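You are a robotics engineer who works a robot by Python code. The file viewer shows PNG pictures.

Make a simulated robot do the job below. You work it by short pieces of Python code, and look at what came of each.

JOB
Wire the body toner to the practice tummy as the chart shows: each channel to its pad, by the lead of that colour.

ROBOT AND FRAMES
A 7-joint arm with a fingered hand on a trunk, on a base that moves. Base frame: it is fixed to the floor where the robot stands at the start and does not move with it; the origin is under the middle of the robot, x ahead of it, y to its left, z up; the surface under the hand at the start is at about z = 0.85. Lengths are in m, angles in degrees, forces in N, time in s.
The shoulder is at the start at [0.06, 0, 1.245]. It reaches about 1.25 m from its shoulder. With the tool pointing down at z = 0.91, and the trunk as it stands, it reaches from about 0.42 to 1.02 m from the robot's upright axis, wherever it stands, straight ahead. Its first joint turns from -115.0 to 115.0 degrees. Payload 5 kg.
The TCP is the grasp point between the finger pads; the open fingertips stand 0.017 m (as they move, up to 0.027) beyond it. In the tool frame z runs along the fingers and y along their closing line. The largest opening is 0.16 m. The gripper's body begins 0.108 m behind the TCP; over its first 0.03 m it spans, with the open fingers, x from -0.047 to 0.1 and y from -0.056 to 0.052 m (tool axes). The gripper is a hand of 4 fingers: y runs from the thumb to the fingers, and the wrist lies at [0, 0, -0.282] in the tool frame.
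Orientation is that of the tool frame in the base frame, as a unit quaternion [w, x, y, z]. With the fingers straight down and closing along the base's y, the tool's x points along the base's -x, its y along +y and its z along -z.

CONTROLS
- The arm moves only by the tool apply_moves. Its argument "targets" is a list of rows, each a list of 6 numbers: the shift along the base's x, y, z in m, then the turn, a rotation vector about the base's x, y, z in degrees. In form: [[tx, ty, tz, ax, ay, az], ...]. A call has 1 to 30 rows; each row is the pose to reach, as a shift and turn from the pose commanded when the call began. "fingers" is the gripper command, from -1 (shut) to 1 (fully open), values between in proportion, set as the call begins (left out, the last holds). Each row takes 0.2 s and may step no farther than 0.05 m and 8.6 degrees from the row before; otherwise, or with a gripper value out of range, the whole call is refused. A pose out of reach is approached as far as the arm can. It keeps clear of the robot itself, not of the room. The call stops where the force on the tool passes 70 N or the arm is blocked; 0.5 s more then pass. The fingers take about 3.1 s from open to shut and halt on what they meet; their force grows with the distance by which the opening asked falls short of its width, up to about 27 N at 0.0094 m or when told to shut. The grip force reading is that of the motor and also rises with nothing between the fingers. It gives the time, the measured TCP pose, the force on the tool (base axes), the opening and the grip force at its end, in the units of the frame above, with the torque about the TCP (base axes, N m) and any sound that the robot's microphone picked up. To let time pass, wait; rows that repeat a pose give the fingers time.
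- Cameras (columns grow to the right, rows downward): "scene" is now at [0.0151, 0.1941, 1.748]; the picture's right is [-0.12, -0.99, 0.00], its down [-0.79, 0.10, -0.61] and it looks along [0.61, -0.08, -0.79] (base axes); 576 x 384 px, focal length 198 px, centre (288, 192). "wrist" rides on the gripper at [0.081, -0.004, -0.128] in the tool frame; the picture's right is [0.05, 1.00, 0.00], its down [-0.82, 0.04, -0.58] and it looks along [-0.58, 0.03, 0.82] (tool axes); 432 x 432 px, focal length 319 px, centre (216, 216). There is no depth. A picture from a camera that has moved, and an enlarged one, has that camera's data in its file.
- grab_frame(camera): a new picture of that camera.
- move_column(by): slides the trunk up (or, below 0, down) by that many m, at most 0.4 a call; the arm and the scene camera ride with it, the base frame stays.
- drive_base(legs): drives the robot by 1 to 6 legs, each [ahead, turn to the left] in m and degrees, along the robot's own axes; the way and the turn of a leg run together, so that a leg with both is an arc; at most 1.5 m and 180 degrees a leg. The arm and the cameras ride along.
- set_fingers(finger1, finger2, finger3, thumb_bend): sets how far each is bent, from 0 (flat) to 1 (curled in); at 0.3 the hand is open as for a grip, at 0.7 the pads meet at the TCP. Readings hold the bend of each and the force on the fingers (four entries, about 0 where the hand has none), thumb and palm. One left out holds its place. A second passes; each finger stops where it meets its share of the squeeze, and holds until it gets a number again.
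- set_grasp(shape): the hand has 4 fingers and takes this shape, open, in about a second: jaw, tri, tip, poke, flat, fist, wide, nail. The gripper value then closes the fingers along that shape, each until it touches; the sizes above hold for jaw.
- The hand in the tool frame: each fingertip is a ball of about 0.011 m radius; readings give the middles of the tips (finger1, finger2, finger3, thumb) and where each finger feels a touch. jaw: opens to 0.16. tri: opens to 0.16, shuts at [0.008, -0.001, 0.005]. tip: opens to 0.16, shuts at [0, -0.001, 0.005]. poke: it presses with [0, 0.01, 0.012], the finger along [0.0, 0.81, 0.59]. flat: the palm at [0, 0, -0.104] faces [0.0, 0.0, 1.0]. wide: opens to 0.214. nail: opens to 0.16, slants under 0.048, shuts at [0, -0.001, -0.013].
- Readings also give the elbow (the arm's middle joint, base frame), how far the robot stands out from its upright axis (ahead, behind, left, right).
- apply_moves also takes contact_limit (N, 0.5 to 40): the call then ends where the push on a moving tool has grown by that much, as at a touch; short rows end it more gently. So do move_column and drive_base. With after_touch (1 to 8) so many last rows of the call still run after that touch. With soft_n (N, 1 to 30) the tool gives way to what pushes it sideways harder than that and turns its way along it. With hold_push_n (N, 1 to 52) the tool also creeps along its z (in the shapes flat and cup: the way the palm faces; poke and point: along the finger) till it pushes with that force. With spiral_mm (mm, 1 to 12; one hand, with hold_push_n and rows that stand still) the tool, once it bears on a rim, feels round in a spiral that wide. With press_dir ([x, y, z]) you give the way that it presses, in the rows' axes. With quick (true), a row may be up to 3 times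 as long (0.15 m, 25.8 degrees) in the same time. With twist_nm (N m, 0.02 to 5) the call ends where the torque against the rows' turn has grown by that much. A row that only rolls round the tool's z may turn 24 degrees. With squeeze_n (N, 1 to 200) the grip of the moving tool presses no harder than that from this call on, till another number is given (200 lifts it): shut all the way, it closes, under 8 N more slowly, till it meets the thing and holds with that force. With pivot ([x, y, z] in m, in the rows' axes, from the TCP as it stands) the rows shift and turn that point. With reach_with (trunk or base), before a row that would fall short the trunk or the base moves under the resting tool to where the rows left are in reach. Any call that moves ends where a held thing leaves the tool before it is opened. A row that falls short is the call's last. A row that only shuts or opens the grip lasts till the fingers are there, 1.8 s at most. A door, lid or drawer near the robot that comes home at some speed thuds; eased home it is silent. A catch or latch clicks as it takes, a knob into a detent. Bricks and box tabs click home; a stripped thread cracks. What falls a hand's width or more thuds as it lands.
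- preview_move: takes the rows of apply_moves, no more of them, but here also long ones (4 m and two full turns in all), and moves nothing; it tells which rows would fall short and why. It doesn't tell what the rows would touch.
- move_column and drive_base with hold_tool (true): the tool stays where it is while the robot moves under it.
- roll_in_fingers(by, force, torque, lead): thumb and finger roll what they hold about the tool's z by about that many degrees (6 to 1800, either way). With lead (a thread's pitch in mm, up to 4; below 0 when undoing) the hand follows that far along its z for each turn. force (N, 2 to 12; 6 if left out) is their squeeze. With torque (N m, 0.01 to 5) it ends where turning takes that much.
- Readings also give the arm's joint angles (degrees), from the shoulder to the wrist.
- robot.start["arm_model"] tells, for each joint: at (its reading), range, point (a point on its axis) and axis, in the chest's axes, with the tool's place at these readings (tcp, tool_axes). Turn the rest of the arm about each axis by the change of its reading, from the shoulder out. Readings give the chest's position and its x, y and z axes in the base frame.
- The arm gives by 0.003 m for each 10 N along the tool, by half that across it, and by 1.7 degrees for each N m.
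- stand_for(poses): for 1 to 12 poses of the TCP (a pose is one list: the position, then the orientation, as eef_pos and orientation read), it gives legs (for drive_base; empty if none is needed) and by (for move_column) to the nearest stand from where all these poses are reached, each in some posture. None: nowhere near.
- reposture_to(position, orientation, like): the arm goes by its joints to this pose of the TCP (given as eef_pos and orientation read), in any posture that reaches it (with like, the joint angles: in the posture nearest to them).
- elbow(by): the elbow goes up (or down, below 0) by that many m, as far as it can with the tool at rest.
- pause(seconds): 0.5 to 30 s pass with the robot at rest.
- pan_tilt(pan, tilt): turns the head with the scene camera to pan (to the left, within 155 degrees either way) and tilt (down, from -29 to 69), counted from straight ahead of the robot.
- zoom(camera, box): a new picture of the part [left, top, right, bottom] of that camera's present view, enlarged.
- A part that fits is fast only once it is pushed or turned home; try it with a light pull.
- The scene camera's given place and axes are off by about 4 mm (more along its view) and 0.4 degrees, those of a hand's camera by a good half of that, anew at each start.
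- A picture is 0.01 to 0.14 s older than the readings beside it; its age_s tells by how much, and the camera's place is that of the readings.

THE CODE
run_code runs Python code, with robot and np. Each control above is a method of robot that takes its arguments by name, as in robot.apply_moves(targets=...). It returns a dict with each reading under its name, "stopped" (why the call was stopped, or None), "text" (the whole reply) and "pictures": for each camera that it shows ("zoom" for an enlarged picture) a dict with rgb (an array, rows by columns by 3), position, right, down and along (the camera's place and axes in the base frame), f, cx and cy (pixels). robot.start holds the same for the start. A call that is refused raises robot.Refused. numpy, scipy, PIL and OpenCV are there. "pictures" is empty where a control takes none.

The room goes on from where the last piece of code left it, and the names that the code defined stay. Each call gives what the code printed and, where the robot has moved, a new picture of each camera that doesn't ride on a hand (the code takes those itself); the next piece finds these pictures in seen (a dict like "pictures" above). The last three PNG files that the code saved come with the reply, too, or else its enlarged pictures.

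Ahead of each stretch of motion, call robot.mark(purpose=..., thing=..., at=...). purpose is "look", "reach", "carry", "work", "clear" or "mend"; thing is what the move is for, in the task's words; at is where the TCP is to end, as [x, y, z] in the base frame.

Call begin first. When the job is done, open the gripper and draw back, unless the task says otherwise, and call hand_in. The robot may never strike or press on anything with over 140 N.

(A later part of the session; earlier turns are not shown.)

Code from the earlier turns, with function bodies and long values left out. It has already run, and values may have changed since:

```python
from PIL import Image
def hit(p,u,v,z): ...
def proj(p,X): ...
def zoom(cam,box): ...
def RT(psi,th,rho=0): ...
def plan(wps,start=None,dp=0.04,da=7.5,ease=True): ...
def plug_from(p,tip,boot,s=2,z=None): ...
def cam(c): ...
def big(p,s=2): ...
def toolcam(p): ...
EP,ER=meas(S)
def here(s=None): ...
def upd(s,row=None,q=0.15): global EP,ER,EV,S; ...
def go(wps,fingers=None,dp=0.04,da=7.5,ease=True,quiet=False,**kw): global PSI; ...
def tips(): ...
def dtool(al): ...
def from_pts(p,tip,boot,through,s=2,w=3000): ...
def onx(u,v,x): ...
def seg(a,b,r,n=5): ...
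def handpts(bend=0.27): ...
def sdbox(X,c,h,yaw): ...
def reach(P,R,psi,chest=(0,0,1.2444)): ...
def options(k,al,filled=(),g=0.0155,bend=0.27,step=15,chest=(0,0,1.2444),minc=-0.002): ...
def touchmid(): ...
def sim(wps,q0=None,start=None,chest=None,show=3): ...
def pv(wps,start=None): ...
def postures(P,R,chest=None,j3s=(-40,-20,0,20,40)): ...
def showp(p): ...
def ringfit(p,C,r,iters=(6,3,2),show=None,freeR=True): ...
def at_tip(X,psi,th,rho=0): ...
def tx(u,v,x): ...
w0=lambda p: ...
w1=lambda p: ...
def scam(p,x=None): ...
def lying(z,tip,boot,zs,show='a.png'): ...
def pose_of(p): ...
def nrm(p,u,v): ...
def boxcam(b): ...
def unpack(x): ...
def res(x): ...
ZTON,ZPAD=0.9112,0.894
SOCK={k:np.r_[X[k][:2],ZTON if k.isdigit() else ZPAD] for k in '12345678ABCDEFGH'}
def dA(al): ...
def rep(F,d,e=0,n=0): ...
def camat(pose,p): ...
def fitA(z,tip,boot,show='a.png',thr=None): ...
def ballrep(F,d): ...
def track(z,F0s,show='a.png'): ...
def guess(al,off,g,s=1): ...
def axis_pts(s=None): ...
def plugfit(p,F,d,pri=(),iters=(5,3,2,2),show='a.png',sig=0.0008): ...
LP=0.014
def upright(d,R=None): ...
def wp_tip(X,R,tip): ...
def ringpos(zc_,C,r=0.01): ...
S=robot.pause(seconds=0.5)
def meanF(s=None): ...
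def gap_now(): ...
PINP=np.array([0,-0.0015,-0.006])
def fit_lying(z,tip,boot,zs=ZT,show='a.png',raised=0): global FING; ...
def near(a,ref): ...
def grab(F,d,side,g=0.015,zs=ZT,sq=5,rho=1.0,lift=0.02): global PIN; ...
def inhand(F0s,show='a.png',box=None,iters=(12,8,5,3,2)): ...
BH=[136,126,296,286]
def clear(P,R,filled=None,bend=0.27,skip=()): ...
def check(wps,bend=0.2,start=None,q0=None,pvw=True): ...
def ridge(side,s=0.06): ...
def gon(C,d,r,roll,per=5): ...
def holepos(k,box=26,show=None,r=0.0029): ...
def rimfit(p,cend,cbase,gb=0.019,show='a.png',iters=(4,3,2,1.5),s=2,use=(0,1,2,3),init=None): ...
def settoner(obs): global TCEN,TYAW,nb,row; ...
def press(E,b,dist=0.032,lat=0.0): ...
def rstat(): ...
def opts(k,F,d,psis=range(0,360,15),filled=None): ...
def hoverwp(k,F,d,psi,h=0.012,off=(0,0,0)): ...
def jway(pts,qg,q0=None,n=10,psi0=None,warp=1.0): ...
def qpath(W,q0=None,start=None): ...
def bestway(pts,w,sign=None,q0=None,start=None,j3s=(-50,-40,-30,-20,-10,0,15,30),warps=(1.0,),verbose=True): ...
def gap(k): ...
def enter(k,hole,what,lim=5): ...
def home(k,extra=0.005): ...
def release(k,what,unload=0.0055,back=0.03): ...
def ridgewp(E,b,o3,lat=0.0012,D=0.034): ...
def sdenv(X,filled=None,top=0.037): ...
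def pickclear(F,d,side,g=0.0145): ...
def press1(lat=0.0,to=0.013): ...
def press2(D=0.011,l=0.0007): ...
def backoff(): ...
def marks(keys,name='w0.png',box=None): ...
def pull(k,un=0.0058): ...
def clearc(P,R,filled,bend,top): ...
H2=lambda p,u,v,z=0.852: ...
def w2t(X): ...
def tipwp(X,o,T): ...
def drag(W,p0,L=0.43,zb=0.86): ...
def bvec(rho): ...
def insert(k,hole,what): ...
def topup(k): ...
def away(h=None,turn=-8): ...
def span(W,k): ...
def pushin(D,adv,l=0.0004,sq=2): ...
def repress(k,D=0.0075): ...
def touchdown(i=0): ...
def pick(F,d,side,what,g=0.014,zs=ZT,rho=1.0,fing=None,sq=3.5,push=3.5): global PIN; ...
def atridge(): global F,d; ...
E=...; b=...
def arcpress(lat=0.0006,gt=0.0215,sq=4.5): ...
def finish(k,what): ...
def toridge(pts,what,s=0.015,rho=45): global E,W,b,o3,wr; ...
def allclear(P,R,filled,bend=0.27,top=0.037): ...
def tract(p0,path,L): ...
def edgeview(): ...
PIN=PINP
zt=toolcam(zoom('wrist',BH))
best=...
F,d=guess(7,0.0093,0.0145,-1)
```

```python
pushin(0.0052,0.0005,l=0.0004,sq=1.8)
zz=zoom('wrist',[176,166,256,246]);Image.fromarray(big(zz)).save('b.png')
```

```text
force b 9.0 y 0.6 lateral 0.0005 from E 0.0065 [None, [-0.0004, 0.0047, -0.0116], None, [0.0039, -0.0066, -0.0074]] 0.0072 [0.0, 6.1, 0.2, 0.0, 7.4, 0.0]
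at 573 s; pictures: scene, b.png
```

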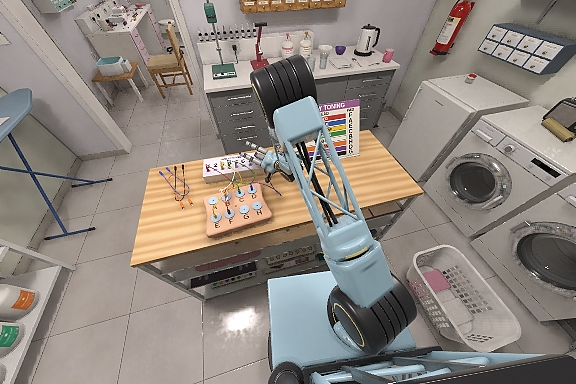

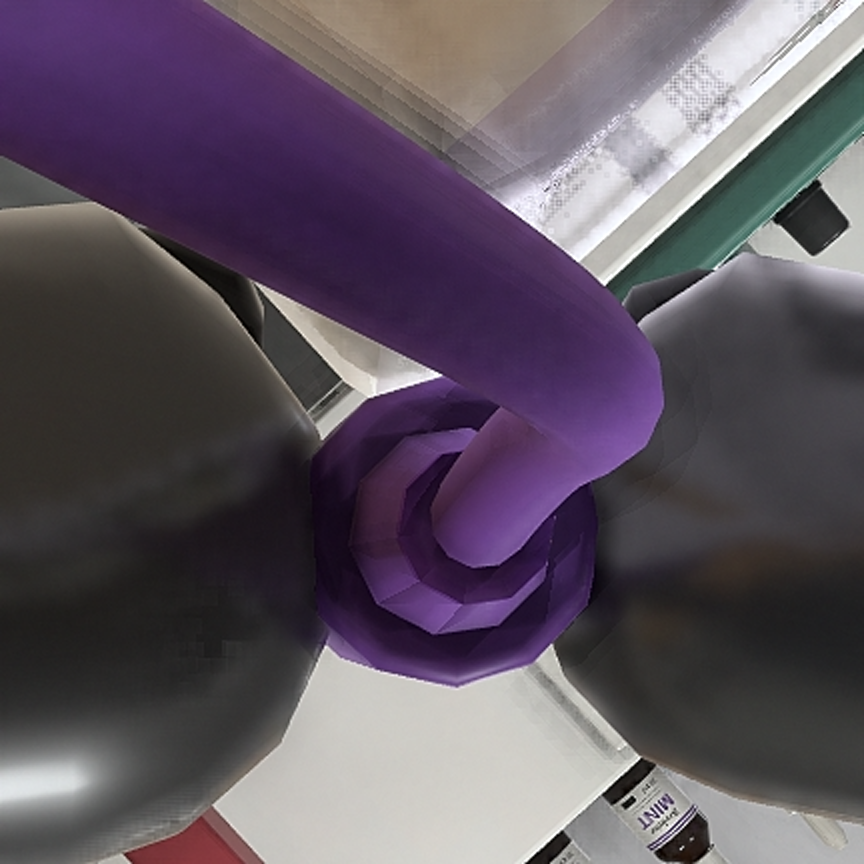

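```python
backoff()
zz=zoom('wrist',[176,166,256,246]);Image.fromarray(big(zz)).save('b.png')
z1=scam(zoom('scene',[220,140,330,230]));Image.fromarray(big(z1)).save('s1.png')
```

```text
force b 0.2 y -0.6 lateral 0.0020 from E 0.0265 [None, [-0.0003, 0.0059, -0.0118], None, [0.0001, -0.0067, -0.013]] 0.0054 [0.0, 18.3, 0.0, 0.0, 18.4, 0.0]
at 575 s; pictures: scene, b.png, s1.png
```

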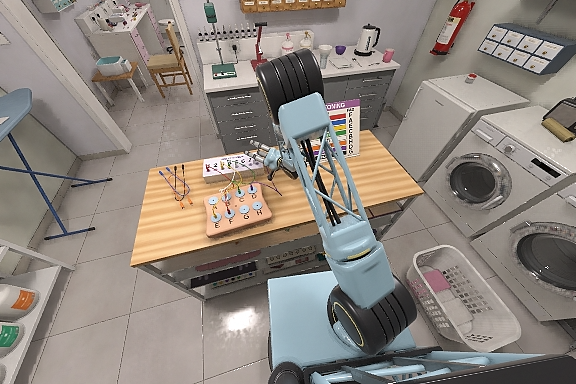

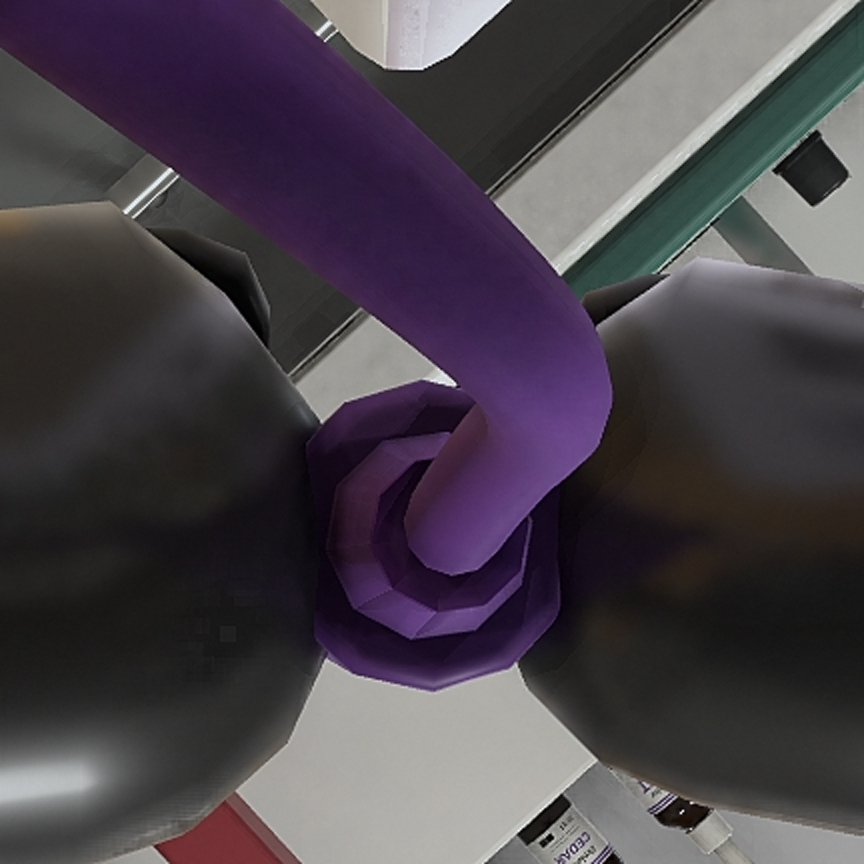

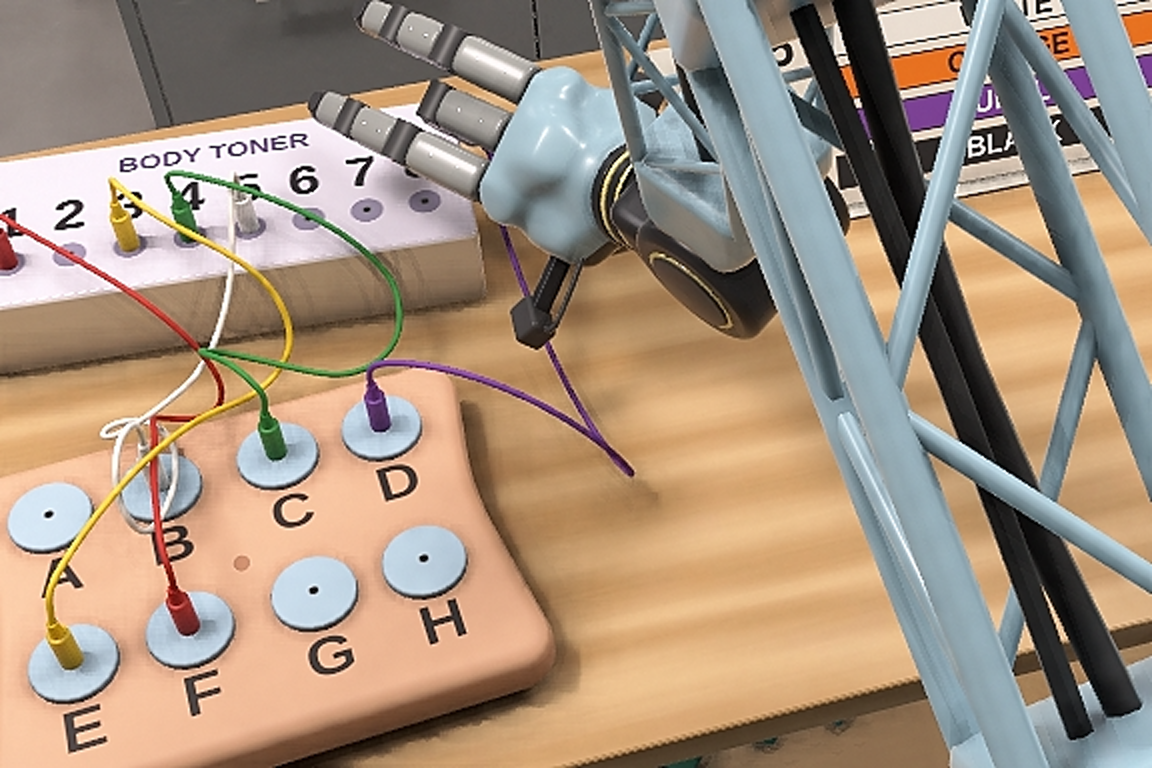

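```python
F,d=rimfit(toolcam(zz),(450,533),(430,535),gb=0.022,iters=(3,2,1.5,1.5))
opts('7',F,d,psis=range(230,330,10))
w=hoverwp('7',F,d,275,0.014);print(np.round(w,3))
W=bestway([[0.80,0.20,0.985],[0.795,0.24,1.015],[w[0]+0.004,w[1]-0.004,0.995]],w,sign=1,warps=(0.7,0.85,1.0))
print(np.round(W,3));print(check(W,bend=0.1));print(np.round(qpath(W)[0][::2]).astype(int))
```

```text
score 57 radii [0.0028 0.004  0.006  0.006 ]
face [-0.0119 -0.0026  0.0042] alpha 54.1 skew -2.8 tip [-0.0202 -0.0033  0.0155] err 0.00 n 0 axis z at x=0: -0.0123
   ball line: 21.5 mm behind the face, off axis 0.8 mm
   world dir [ 0.999   0.0351 -0.0279]
7 230:1(f3/plug5) 240:9(f3/plug5) 250:18(f3/plug5) 260:18(th/toner) 270:16(f3/tummy) 280:14(f3/tummy) 290:13(f3/tummy) 300:13(f3/tummy) 310:15(f3/tummy) 320:12(th/plug5)
[  0.792   0.294   0.961 275.     35.942   2.766]
cost 642 aim [ -55   66  -50   65   12   76 -167] warp 0.7 ends [ -27   57    8   65  -37   82 -139] rows 23 max dq 8 psi 275
cost 648 aim [ -55   66  -50   65   12   76 -167] warp 0.85 ends [ -28   57    8   65  -37   82 -139] rows 23 max dq 8 psi 275
cost 650 aim [ -55   66  -50   65   12   76 -167] warp 1.0 ends [ -28   57    8   65  -37   82 -140] rows 23 max dq 8 psi 275
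[[  0.813   0.204   0.951 188.399 -50.676   9.976]
 [  0.805   0.201   0.969 194.074 -43.507  -8.058]
 [  0.8     0.2     0.985 202.401 -33.683 -20.088]
 [  0.797   0.209   1.    213.692 -21.842 -27.257]
 [  0.795   0.229   1.013 227.131  -8.868 -30.092]
 [  0.795   0.249   1.014 240.791   4.427 -28.98 ]
 [  0.795   0.272   1.008 253.315  16.16  -24.449]
 [  0.796   0.288   0.998 263.088  25.183 -17.208]
 [  0.795   0.292   0.983 269.832  31.576  -7.911]
 [  0.792   0.294   0.961 275.     35.942   2.766]]
clear min (0.0048, 'f1/toner') at row 9 of 23 end (0.0314, 'f3/plugD') | q end [ -27   57    8   65  -37   82 -139] max dq 8.0 ik err 0.0000 elbow [0.45 0.21 1.38]
[  0.792   0.294   0.961 275.     35.942   2.766] 23 rows: every row is in reach
True
[[ -22   46  -16  118  -28  -55  -19]
 [ -29   43  -21  119  -26  -45  -28]
 [ -36   41  -27  118  -25  -35  -37]
 [ -42   40  -32  117  -26  -25  -44]
 [ -46   39  -35  115  -31  -13  -49]
 [ -44   36  -29  112  -40    1  -54]
 [ -35   34  -16  107  -44   18  -65]
 [ -30   34   -6  101  -42   32  -81]
 [ -28   37   -1   94  -40   44  -95]
 [ -28   42    3   86  -39   56 -108]
 [ -28   47    6   78  -38   67 -121]
 [ -28   53    8   70  -37   77 -133]]
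at 575 s; pictures: scene, a.png
```

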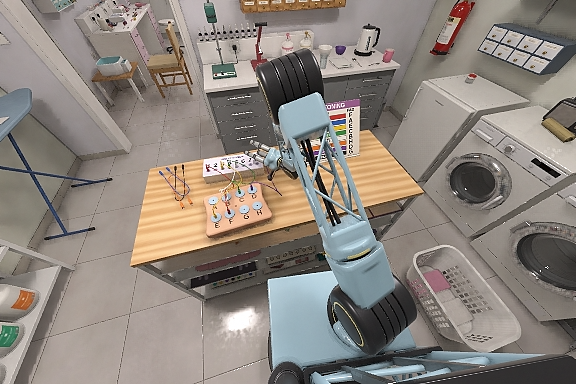

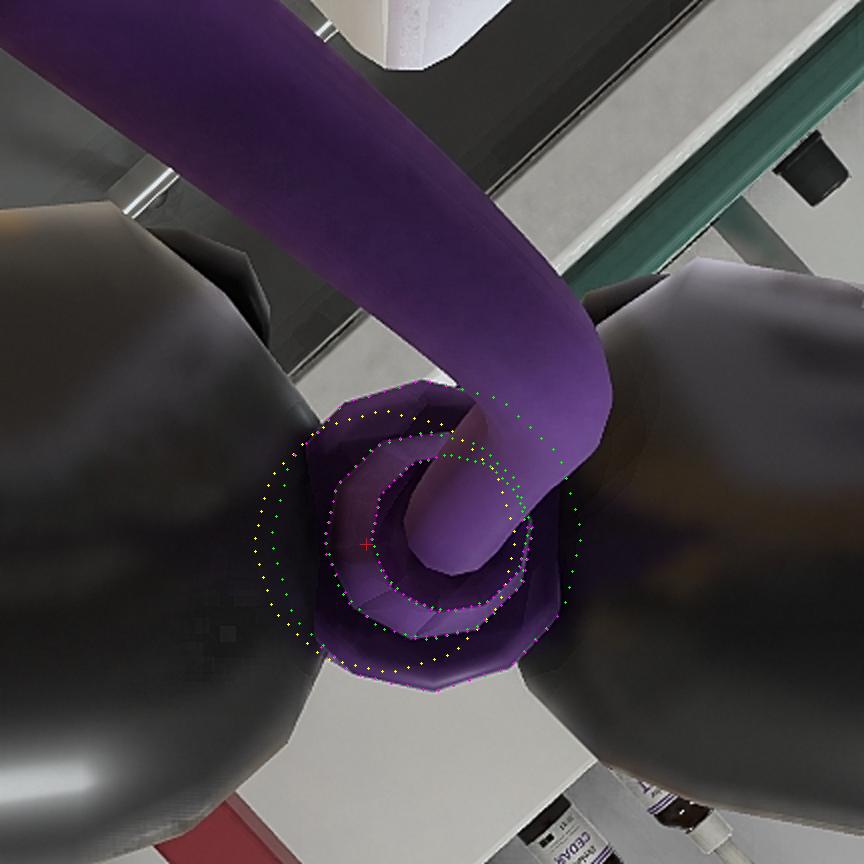

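```python
def lowest(W,bend=0.1):
    P,_=plan(W,ease=False);H,nm=handpts(bend);o=[]
    for p_ in P:
        R=RT(*p_[3:]);X=(p_[:3]-R@PIN)+H[:,:3]@R.T;i=(X[:,2]-H[:,3]).argmin();o.append('%s(%.2f,%.2f,%.3f)'%(nm[i],X[i,0],X[i,1],X[i,2]-H[i,3]))
    print(' '.join(o[::2]))
W=bestway([[0.805,0.19,1.02],[0.797,0.225,1.075],[w[0]+0.004,w[1]-0.008,1.035]],w,sign=1,warps=(1.0,1.15))
print(np.round(W,3));print(check(W,bend=0.1));lowest(W);print(span(W,'D').max())
```

```text
cost 683 aim [ -55   66  -50   65   12   76 -167] warp 1.15 ends [ -28   57    8   65  -37   82 -140] rows 23 max dq 8 psi 275
cost 683 aim [ -55   66  -50   65   12   76 -167] warp 1.0 ends [ -28   57    8   65  -37   82 -139] rows 23 max dq 9 psi 275
cost 692 aim [ -51   63  -40   65    2   75 -162] warp 1.15 ends [ -26   57   12   65  -40   83 -138] rows 23 max dq 9 psi 275
[[  0.817   0.197   0.962 184.861 -55.27   32.745]
 [  0.81    0.191   0.991 186.357 -54.422  18.596]
 [  0.805   0.19    1.019 189.024 -51.578   4.752]
 [  0.801   0.2     1.051 194.132 -46.733  -7.733]
 [  0.797   0.221   1.074 202.841 -38.41  -18.648]
 [  0.797   0.247   1.068 216.805 -23.991 -27.344]
 [  0.796   0.277   1.048 235.619  -4.842 -30.482]
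 [  0.795   0.288   1.025 253.075  13.87  -25.5  ]
 [  0.794   0.292   0.996 266.126  27.839 -13.619]
 [  0.792   0.294   0.961 275.     35.942   2.766]]
clear min (0.0314, 'f3/plugD') at row 23 of 23 end (0.0314, 'f3/plugD') | q end [ -28   57    8   65  -37   82 -140] max dq 8.0 ik err 0.0001 elbow [0.45 0.21 1.38]
[  0.792   0.294   0.961 275.     35.942   2.766] 23 rows: every row is in reach
True
th(0.82,0.17,0.916) th(0.81,0.16,0.956) f1(0.78,0.31,0.991) f1(0.76,0.30,0.997) f1(0.75,0.31,1.006) f1(0.73,0.31,0.997) f1(0.71,0.31,0.985) f1(0.70,0.31,0.972) f3(0.71,0.35,0.958) f3(0.70,0.33,0.945) f3(0.68,0.32,0.938) f3(0.67,0.30,0.934)
0.228
at 575 s; pictures: scene
```

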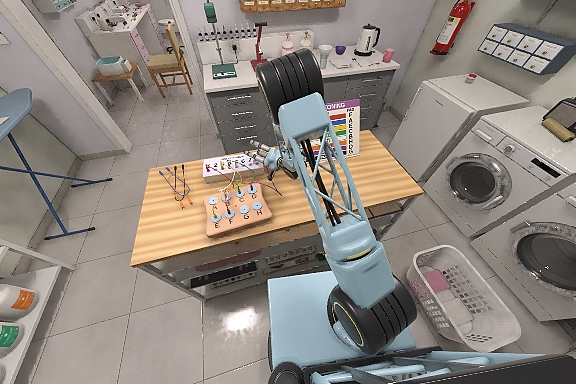

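```python
robot.mark(purpose='carry',thing='purple lead plug to channel 7',at=[float(v) for v in w[:3]])
go(W);print(S['finger forces'],S.get('touch'),S['opening'])
zz=zoom('wrist',[176,166,256,246])
F1,d1=rimfit(toolcam(zz),None,None,gb=0.022,iters=(6,4,3,2,1.5),init=(F,d))
p=marks(['4','5','6','7','8'])
z1=scam(zoom('scene',[220,140,330,230]));Image.fromarray(big(z1)).save('s1.png')
```

```text
t=580.2 pinch [0.7919 0.2929 0.9601] ang [275.   36.    2.8] F [-0.2, -0.4, -0.3] open 0.0055 grip 19.5 q [ -28   57    7   65  -36   82 -140] stopped: None
   > touch: [-, [-0.0002, 0.0058, -0.0122], -, [0.0002, -0.0074, -0.0128]]
[0.0, 18.2, 0.0, 0.1, 18.2, 0.1] [None, [-0.0002, 0.0058, -0.0122], None, [0.0002, -0.0074, -0.0128]] 0.0055
score 59 radii [0.0028 0.0039 0.006  0.006 ]
face [-0.0119 -0.0027  0.0045] alpha 54.1 skew -2.9 tip [-0.0201 -0.0034  0.0159] err 0.00 n 0 axis z at x=0: -0.0119
   ball line: 21.8 mm behind the face, off axis 1.0 mm
   world dir [ 0.0016 -0.0007 -1.    ]
at 581 s; pictures: scene, a.png, w0.png, s1.png
```

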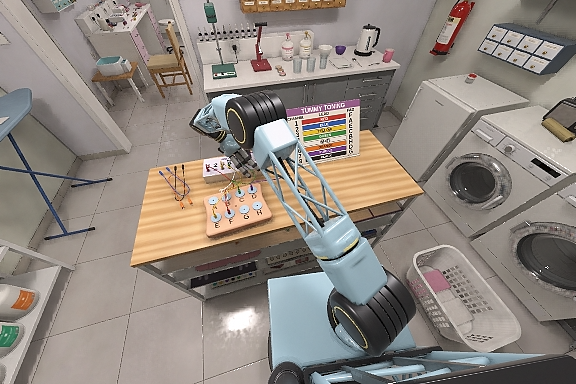

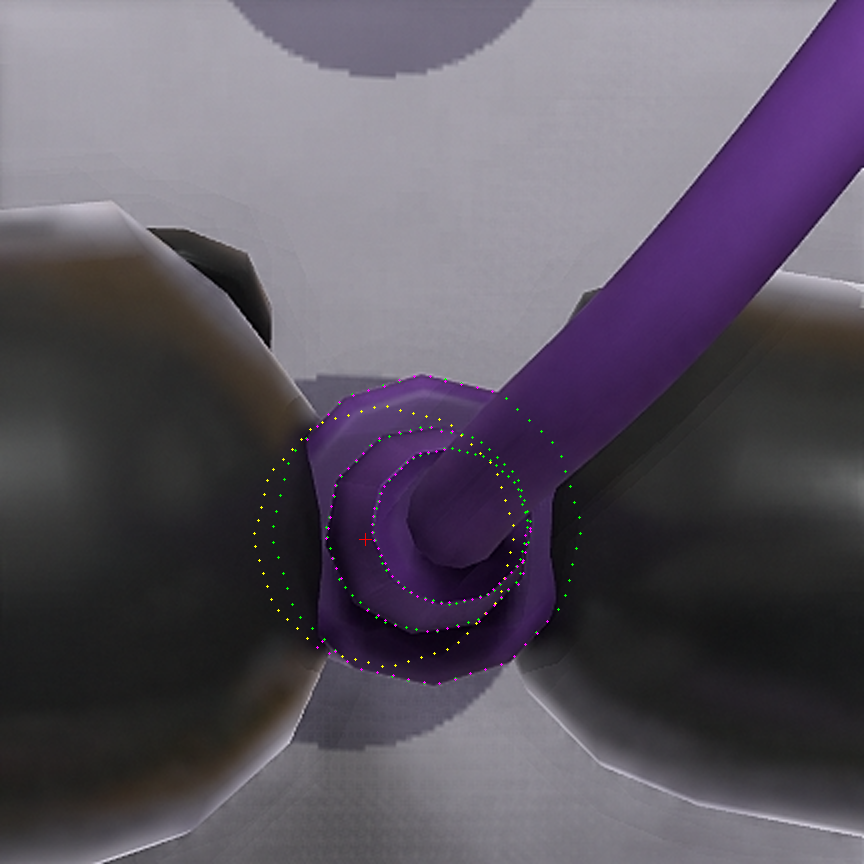

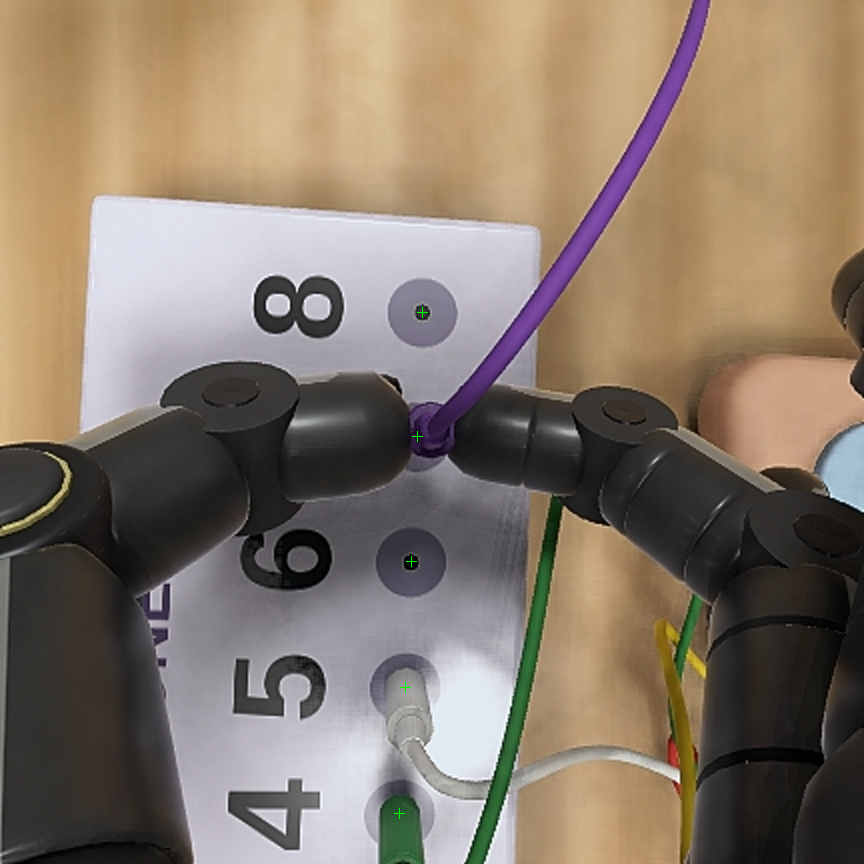

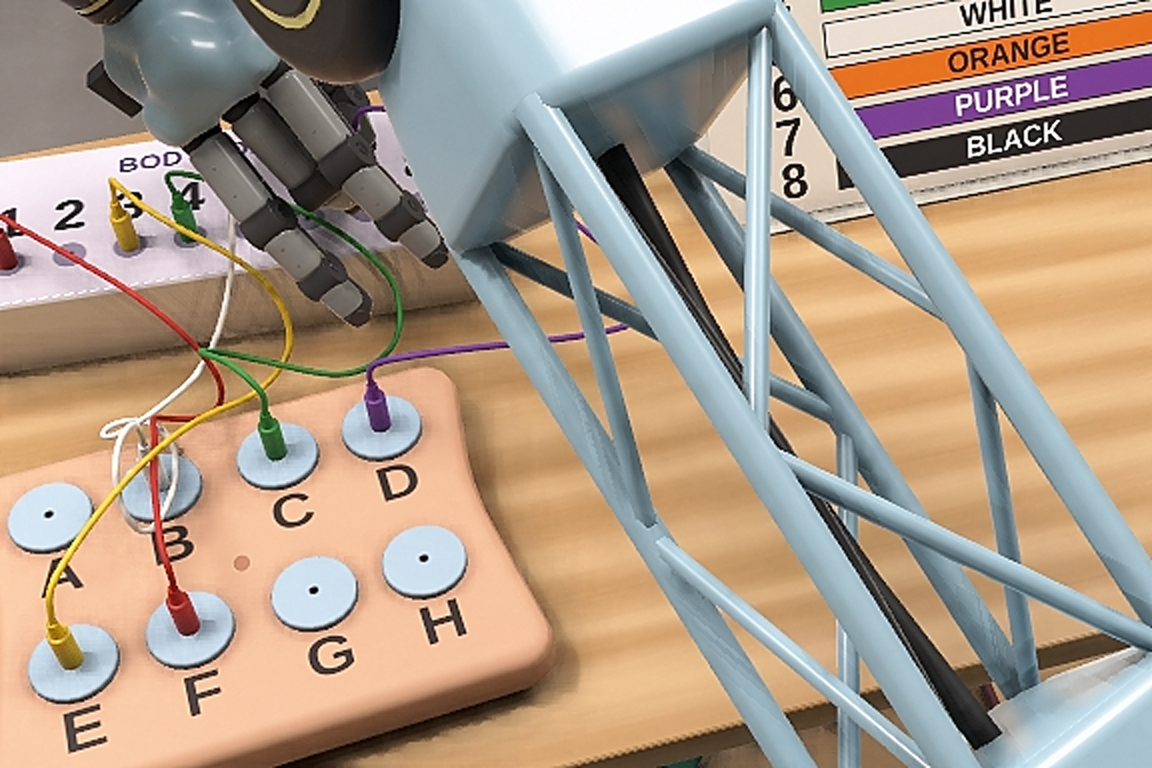

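```python
F,d=F1,d1
offs=[hit(p,u/2,v/2,ZTON)-SOCK[k] for k,u,v in (('8',422.5,312.5),('6',411,562.5))];print(np.round(np.array(offs)*1000,1))
off=np.mean(offs,0);off[2]=0
if insert('7',SOCK['7']+off,'purple lead plug into channel 7'): finish('7','purple lead plug in channel 7')
p=marks(['7','6','8'])
z2=scam(zoom('scene',[140,150,220,220])); Image.fromarray(big(z2)).save('s2.png')
```

```text
[[0.1 0.1 0. ]
 [0.  0.3 0. ]]
tip off [0.  0.6 3.3]
stopped face above 5.3 mm side [ 0.7 -0.2] F [-1.5, -0.1, 0.3] [0.1, 19.3, 0.1, 0.0, 18.1, 0.0] [None, [-0.0003, 0.0045, -0.0124], None, [-0.0002, -0.0078, -0.0136]] False
stopped face above -0.1 F [0.1, -1.0, 1.6] snap True
pressed [-0.18 -1.73 13.61] face above -1.2 False [0.0, 26.8, 0.0, 0.1, 26.2, 0.1] [None, [-0.0008, 0.0043, -0.011], None, [-0.002, -0.0069, -0.0105]] [0.27, 0.74, 0.27, 0.59]
pull from 2.5 N: stopped in row 5: the force on the tool changed by as much as was asked; the commanded pose now lies on the row's line, as far along as the tool got [0.1, -0.3, 0.2] rose 0.1
open 0.0236 [0.7, -0.2, 0.8] [0.0, 0.0, 0.0, 0.0, 0.0, 0.0]
at 591 s; pictures: scene, w0.png, s2.png
```

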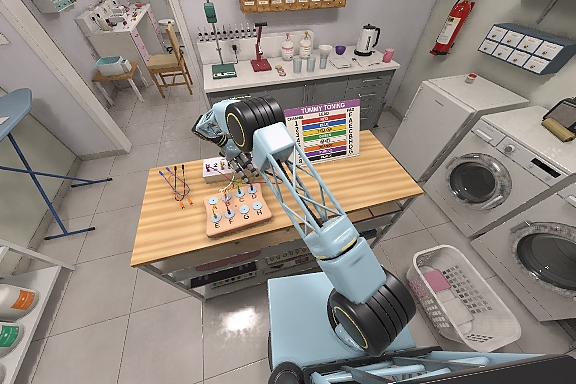

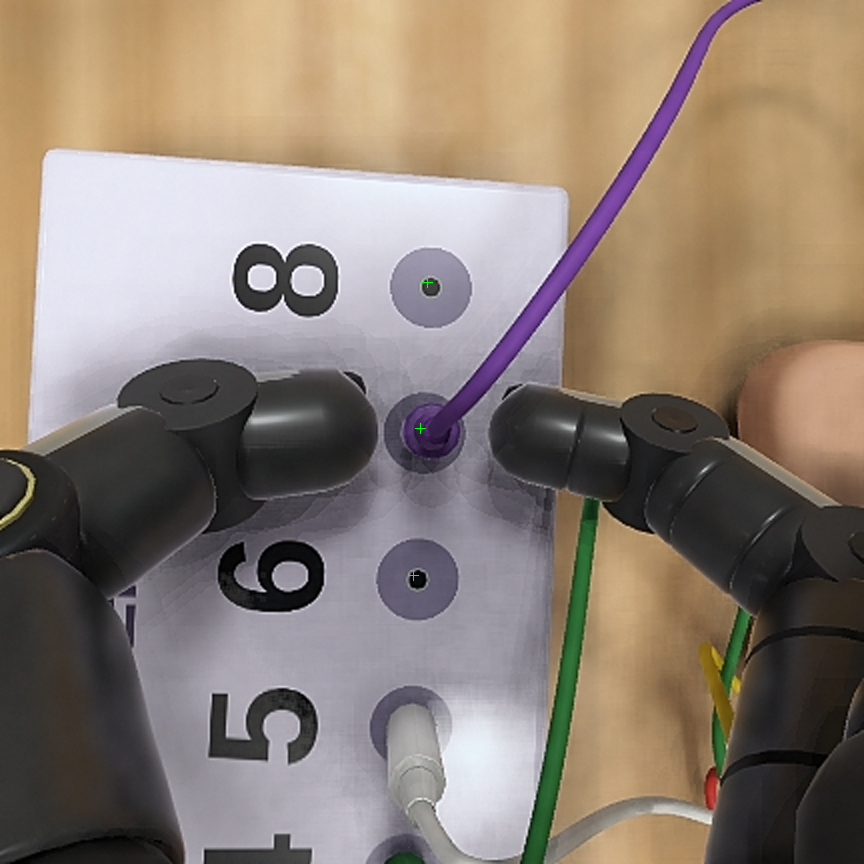

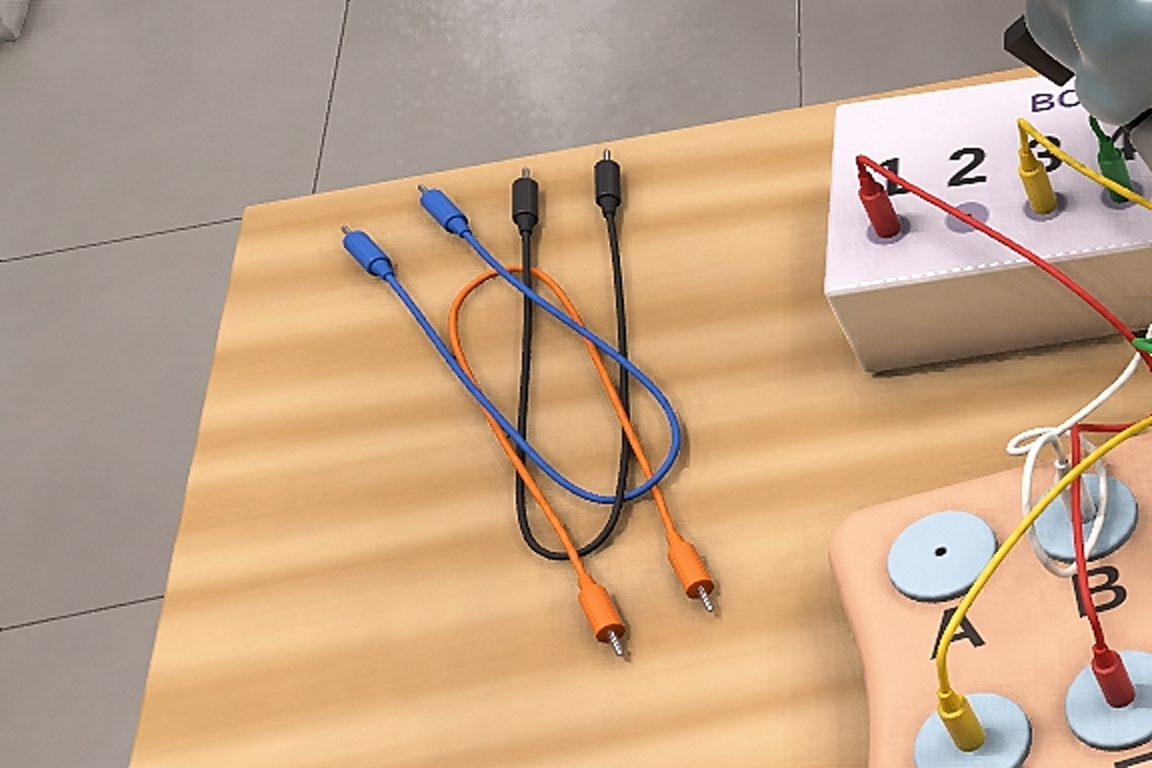

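```python
za=scam(zoom('scene',[161,168,197,192])); Image.fromarray(big(za)).save('s1.png')
zb=scam(zoom('scene',[163,183,199,207])); Image.fromarray(big(zb)).save('s2.png')
PL={'blueL':((343,227),(390,276)),'blueR':((420,185),(468,234)),'blackL':((526,168),(527,234)),'blackR':((606,149),(610,213)),'orL':((622,657),(583,575)),'orR':((711,611),(671,533))}
PP={k:plug_from(z2,*v) for k,v in PL.items()}
for k,v in PP.items(): print(k,v[0].round(3),round(v[1]),round(v[2],3))
CB=np.array([H2(z2,u,v) for u,v in [(390,276),(450,357),(520,440),(565,485),(610,499),(660,478),(678,435),(660,390),(620,355),(530,292),(468,234)]])
CK=np.array([H2(z2,u,v) for u,v in [(527,234),(527,350),(521,450),(522,520),(540,550),(570,556),(605,535),(623,480),(625,380),(618,280),(610,213)]])
CO=np.array([H2(z2,u,v) for u,v in [(583,575),(545,505),(500,430),(460,365),(452,320),(475,282),(520,267),(560,290),(600,365),(640,460),(671,533)]])
for n,C in (('blue',CB),('black',CK),('orange',CO)): print(n,C[:,:2].round(3).tolist(),np.linalg.norm(np.diff(C,axis=0),axis=1).sum().round(3))
for u,v in ((244,207),(835,100),(130,765),(870,373),(830,550)): print(H2(z2,u,v,0.85).round(3))
```

```text
blueL [0.856 0.798 0.856] 40 0.05
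blueR [0.882 0.766 0.856] 40 0.051
blackL [0.885 0.721 0.856] 12 0.05
blackR [0.895 0.682 0.856] 13 0.05
orL [0.596 0.625 0.856] 209 0.053
orR [0.615 0.59  0.856] 208 0.052
blue [[0.833, 0.777], [0.774, 0.735], [0.716, 0.69], [0.686, 0.663], [0.675, 0.641], [0.684, 0.621], [0.709, 0.617], [0.739, 0.63], [0.764, 0.653], [0.813, 0.706], [0.858, 0.745]] 0.458
black [[0.854, 0.716], [0.773, 0.699], [0.71, 0.688], [0.667, 0.679], [0.649, 0.667], [0.644, 0.653], [0.654, 0.639], [0.685, 0.637], [0.748, 0.648], [0.815, 0.664], [0.864, 0.677]] 0.459
orange [[0.632, 0.645], [0.675, 0.67], [0.723, 0.701], [0.768, 0.729], [0.798, 0.74], [0.823, 0.734], [0.831, 0.714], [0.812, 0.691], [0.759, 0.662], [0.696, 0.632], [0.651, 0.61]] 0.449
[0.895 0.866 0.85 ]
[0.938 0.575 0.85 ]
[0.557 0.816 0.85 ]
[0.739 0.533 0.85 ]
[0.633 0.538 0.85 ]
at 591 s; pictures: s1.png, s2.png
```

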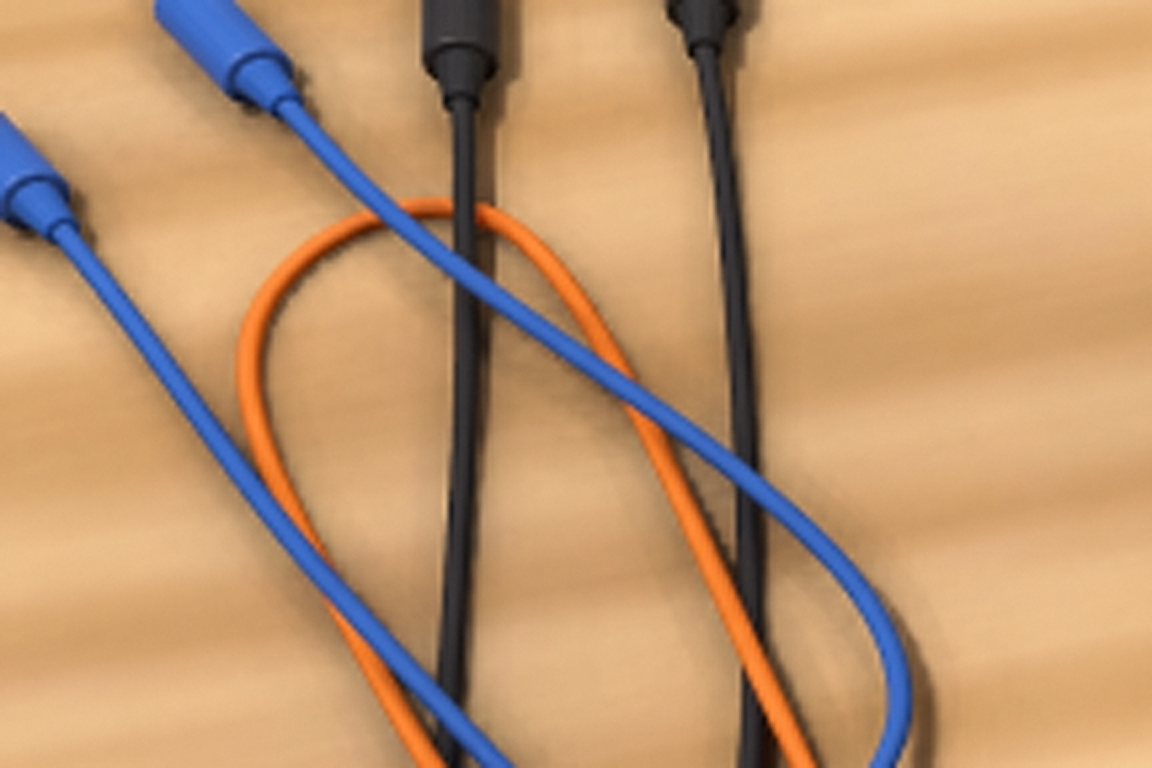

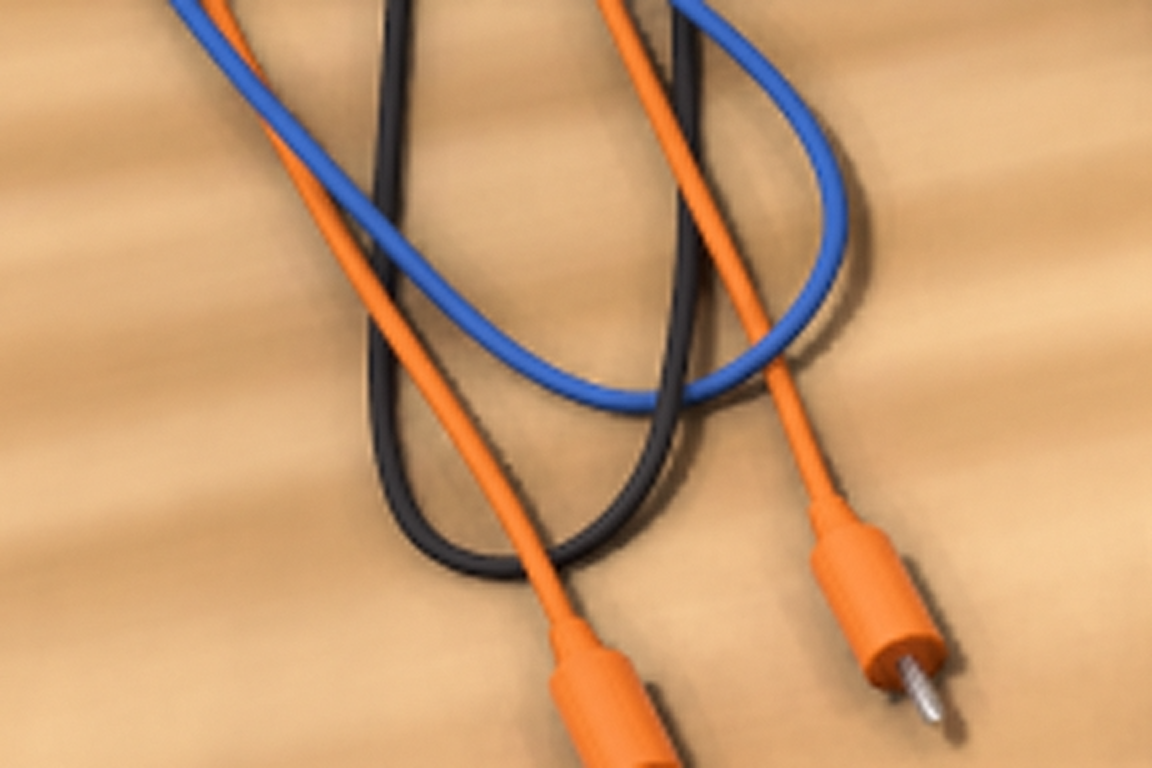

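```python
p=scam(cam('scene'));Image.fromarray(big(p)).save('s.png')
zb=scam(zoom('scene',[170,230,400,384]));Image.fromarray(big(zb)).save('s2.png')
for zz_ in (0.15,0.2,0.25,0.3,0.35): print(zz_,H2(p,537,558,zz_).round(3),H2(p,538,700,zz_).round(3),H2(p,668,541,zz_).round(3),H2(p,830,690,zz_).round(3))
print(robot.start['stands out'],[k for k in robot.start]);print(robot.start['text'][:1500])
```

```text
0.15 [0.407 0.284 0.15 ] [0.009 0.308 0.15 ] [ 0.404 -0.197  0.15 ] [-0.08  -0.561  0.15 ]
0.2 [0.393 0.281 0.2  ] [0.009 0.304 0.2  ] [ 0.39  -0.184  0.2  ] [-0.077 -0.536  0.2  ]
0.25 [0.38  0.278 0.25 ] [0.009 0.3   0.25 ] [ 0.377 -0.171  0.25 ] [-0.074 -0.511  0.25 ]
0.3 [0.367 0.275 0.3  ] [0.009 0.296 0.3  ] [ 0.364 -0.158  0.3  ] [-0.071 -0.486  0.3  ]
0.35 [0.354 0.271 0.35 ] [0.009 0.292 0.35 ] [ 0.351 -0.145  0.35 ] [-0.068 -0.461  0.35 ]
[0.696, 0.31, 0.35, 0.35] ['stopped', 'text', 'clock', 'eef_pos', 'orientation', 'wrist_force', 'torque', 'opening', 'finger_force', 'shape', 'bend', 'finger forces', 'fingertips', 'joint angles', 'elbow', 'trunk travel left (down, up)', 'robot x, y, heading', 'stands out', 'chest position', 'chest axes', 'head pan, tilt', 'pictures', 'arm_model']
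clock: 0.0
eef_pos: [0.6362, 0.0443, 1.192]
orientation: [-0.001, -0.001, 1.0, 0.0]
wrist_force: [-1.0, 0.4, 0.5]
torque: [-0.01, -0.02, 0.01]
opening: 0.1603
finger_force: 0.0
shape: jaw
bend: [0.3, 0.3, 0.3, 0.3]
finger forces: [0.0, 0.0, 0.1, 0.0, 0.0, 0.0]
fingertips: [[0.0298, 0.0898, 0.0069], [0.0004, 0.0899, 0.0072], [-0.0295, 0.0896, 0.0063], [0.0004, -0.0916, 0.0041]]
joint angles: [10.9, 17.1, 18.2, 110.1, -6.6, 53.8, -79.5]
elbow: [0.2447, -0.0219, 1.7113]
trunk travel left (down, up): [-0.6, 0.39]
robot x, y, heading: [-0.0003, 0.0023, 0.2]
stands out: [0.696, 0.31, 0.35, 0.35]
chest position: [-0.0, 0.0, 1.2444]
chest axes: [[1.0, 0.0, -0.0001], [0.0, 1.0, -0.0001], [0.0001, 0.0001, 1.0]]
head pan, tilt: [-7.1, 52.3]
at 591 s; pictures: s.png, s2.png
```

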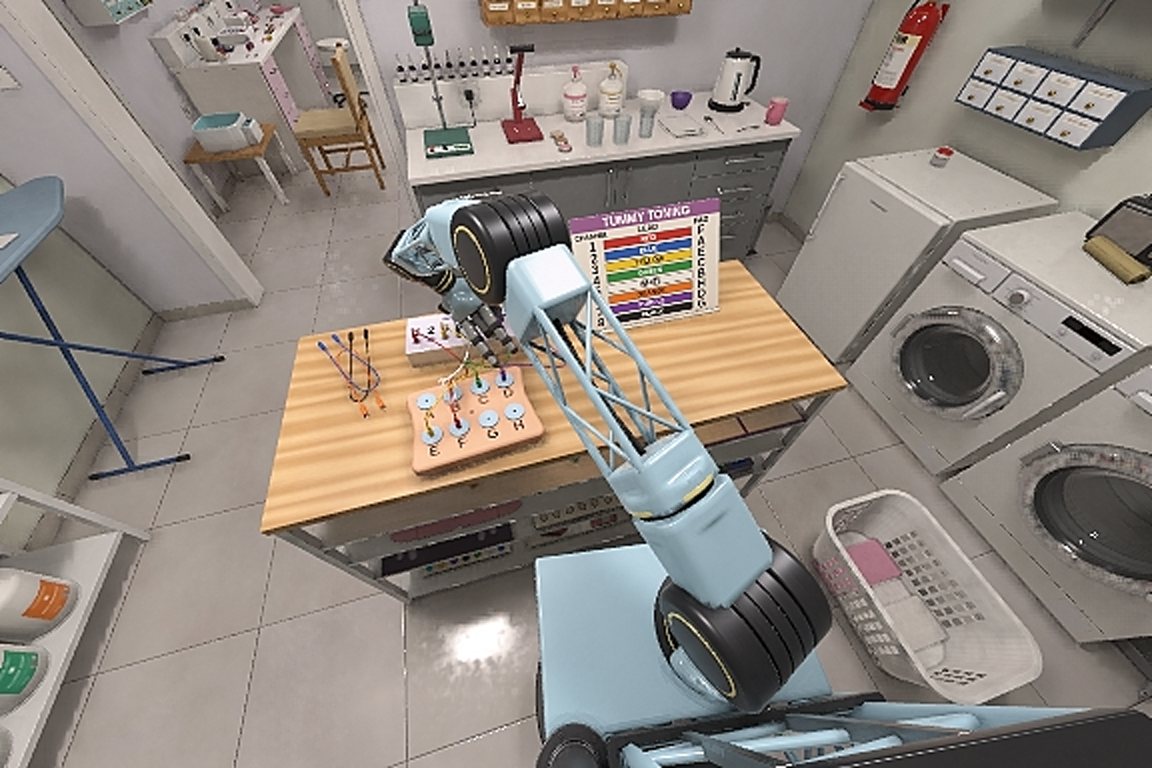

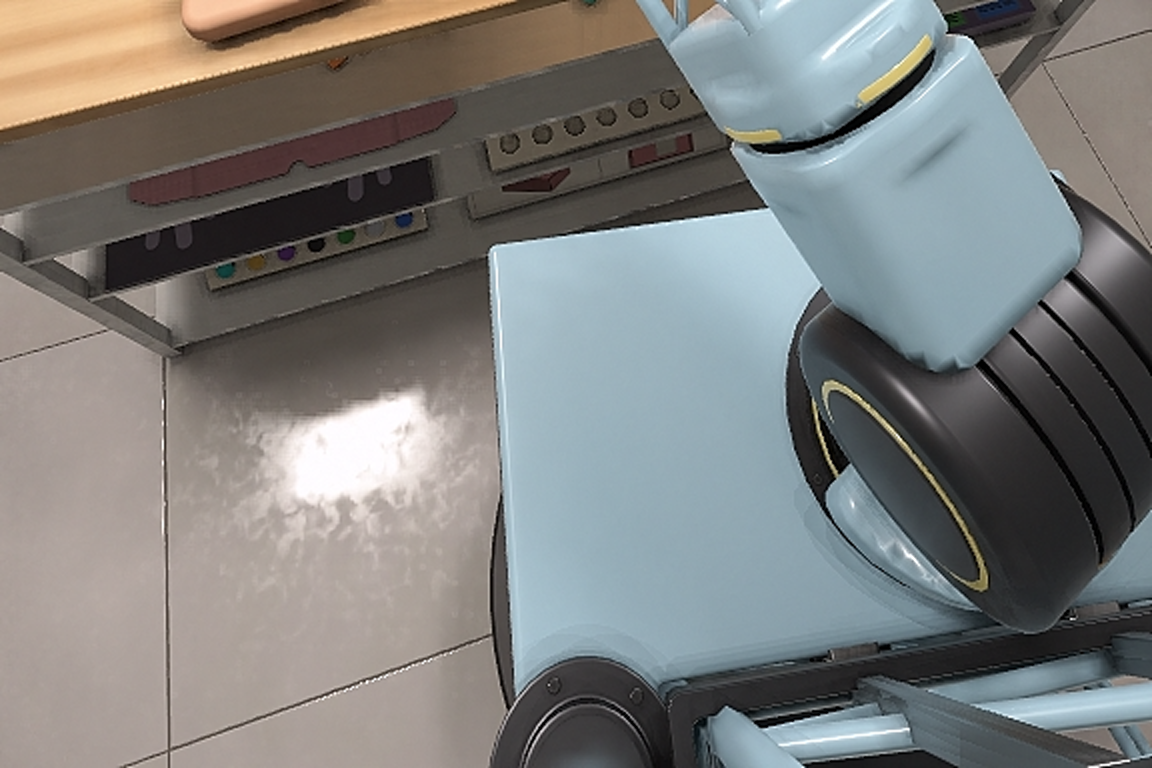

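```python
for u,v in ((408,600),(745,497),(150,540),(188,457),(222,359)): print(H2(p,u,v,0).round(2))
PIN=PINP;h=here();bk=-ER[:,2]
W=[list(h[:3]+bk*0.025)+list(h[3:]),list(h[:3]+bk*0.06+[0,0,0.025])+[272,32,3],[0.74,0.34,1.06,255,16,2],[0.66,0.30,1.10,228,0,0]]
print(np.round(qpath(W)[0][::2]).astype(int));lowest(W,0.02)
if check(W,bend=0.02):
    robot.mark(purpose='clear',thing='purple lead plug in channel 7',at=[0.66,0.30,1.10])
    go(W)
z1=scam(zoom('scene',[200,140,320,230]));Image.fromarray(big(z1)).save('s1.png')
robot.mark(purpose='look',thing='floor behind and to the left, before driving',at=[0.66,0.30,1.10])
r=robot.pan_tilt(pan=135,tilt=58);upd(r)
pb=cam('scene');Image.fromarray(big(pb)).save('s.png')
```

```text
[0.36 0.78 0.  ]
[ 0.58 -0.62  0.  ]
[ 0.72  1.84 -0.  ]
[1.09 1.86 0.  ]
[1.72 1.96 0.  ]
[[ -28   58    7   65  -36   80 -139]
 [ -29   56    9   59  -33   87 -140]
 [ -25   50   11   62  -24   86 -134]
 [ -22   43   13   72  -17   79 -125]
 [ -19   34   13   83  -10   69 -116]
 [ -18   26   12   96   -6   59 -107]]
f3(0.66,0.33,0.943) f3(0.66,0.37,1.012) f3(0.63,0.40,1.046) th(0.73,0.33,1.072) th(0.70,0.30,1.091)
clear min (0.0179, 'f2/plug7') at row 1 of 10 end (0.1649, 'f2/plugD') | q end [ -18   26   12   96   -6   59 -107] max dq 6.0 ik err 0.0000 elbow [0.3  0.09 1.57]
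[  0.66   0.3    1.1  228.     0.     0.  ] 10 rows: every row is in reach
t=593.7 pinch [0.6594 0.2996 1.0996] ang [228.1  -0.2  -0. ] F [-0.1, -0.9, 0.3] open 0.0233 grip 0.0 q [ -17   26   13   96   -6   59 -106] stopped: None
at 596 s; pictures: scene, s1.png, s.png
```

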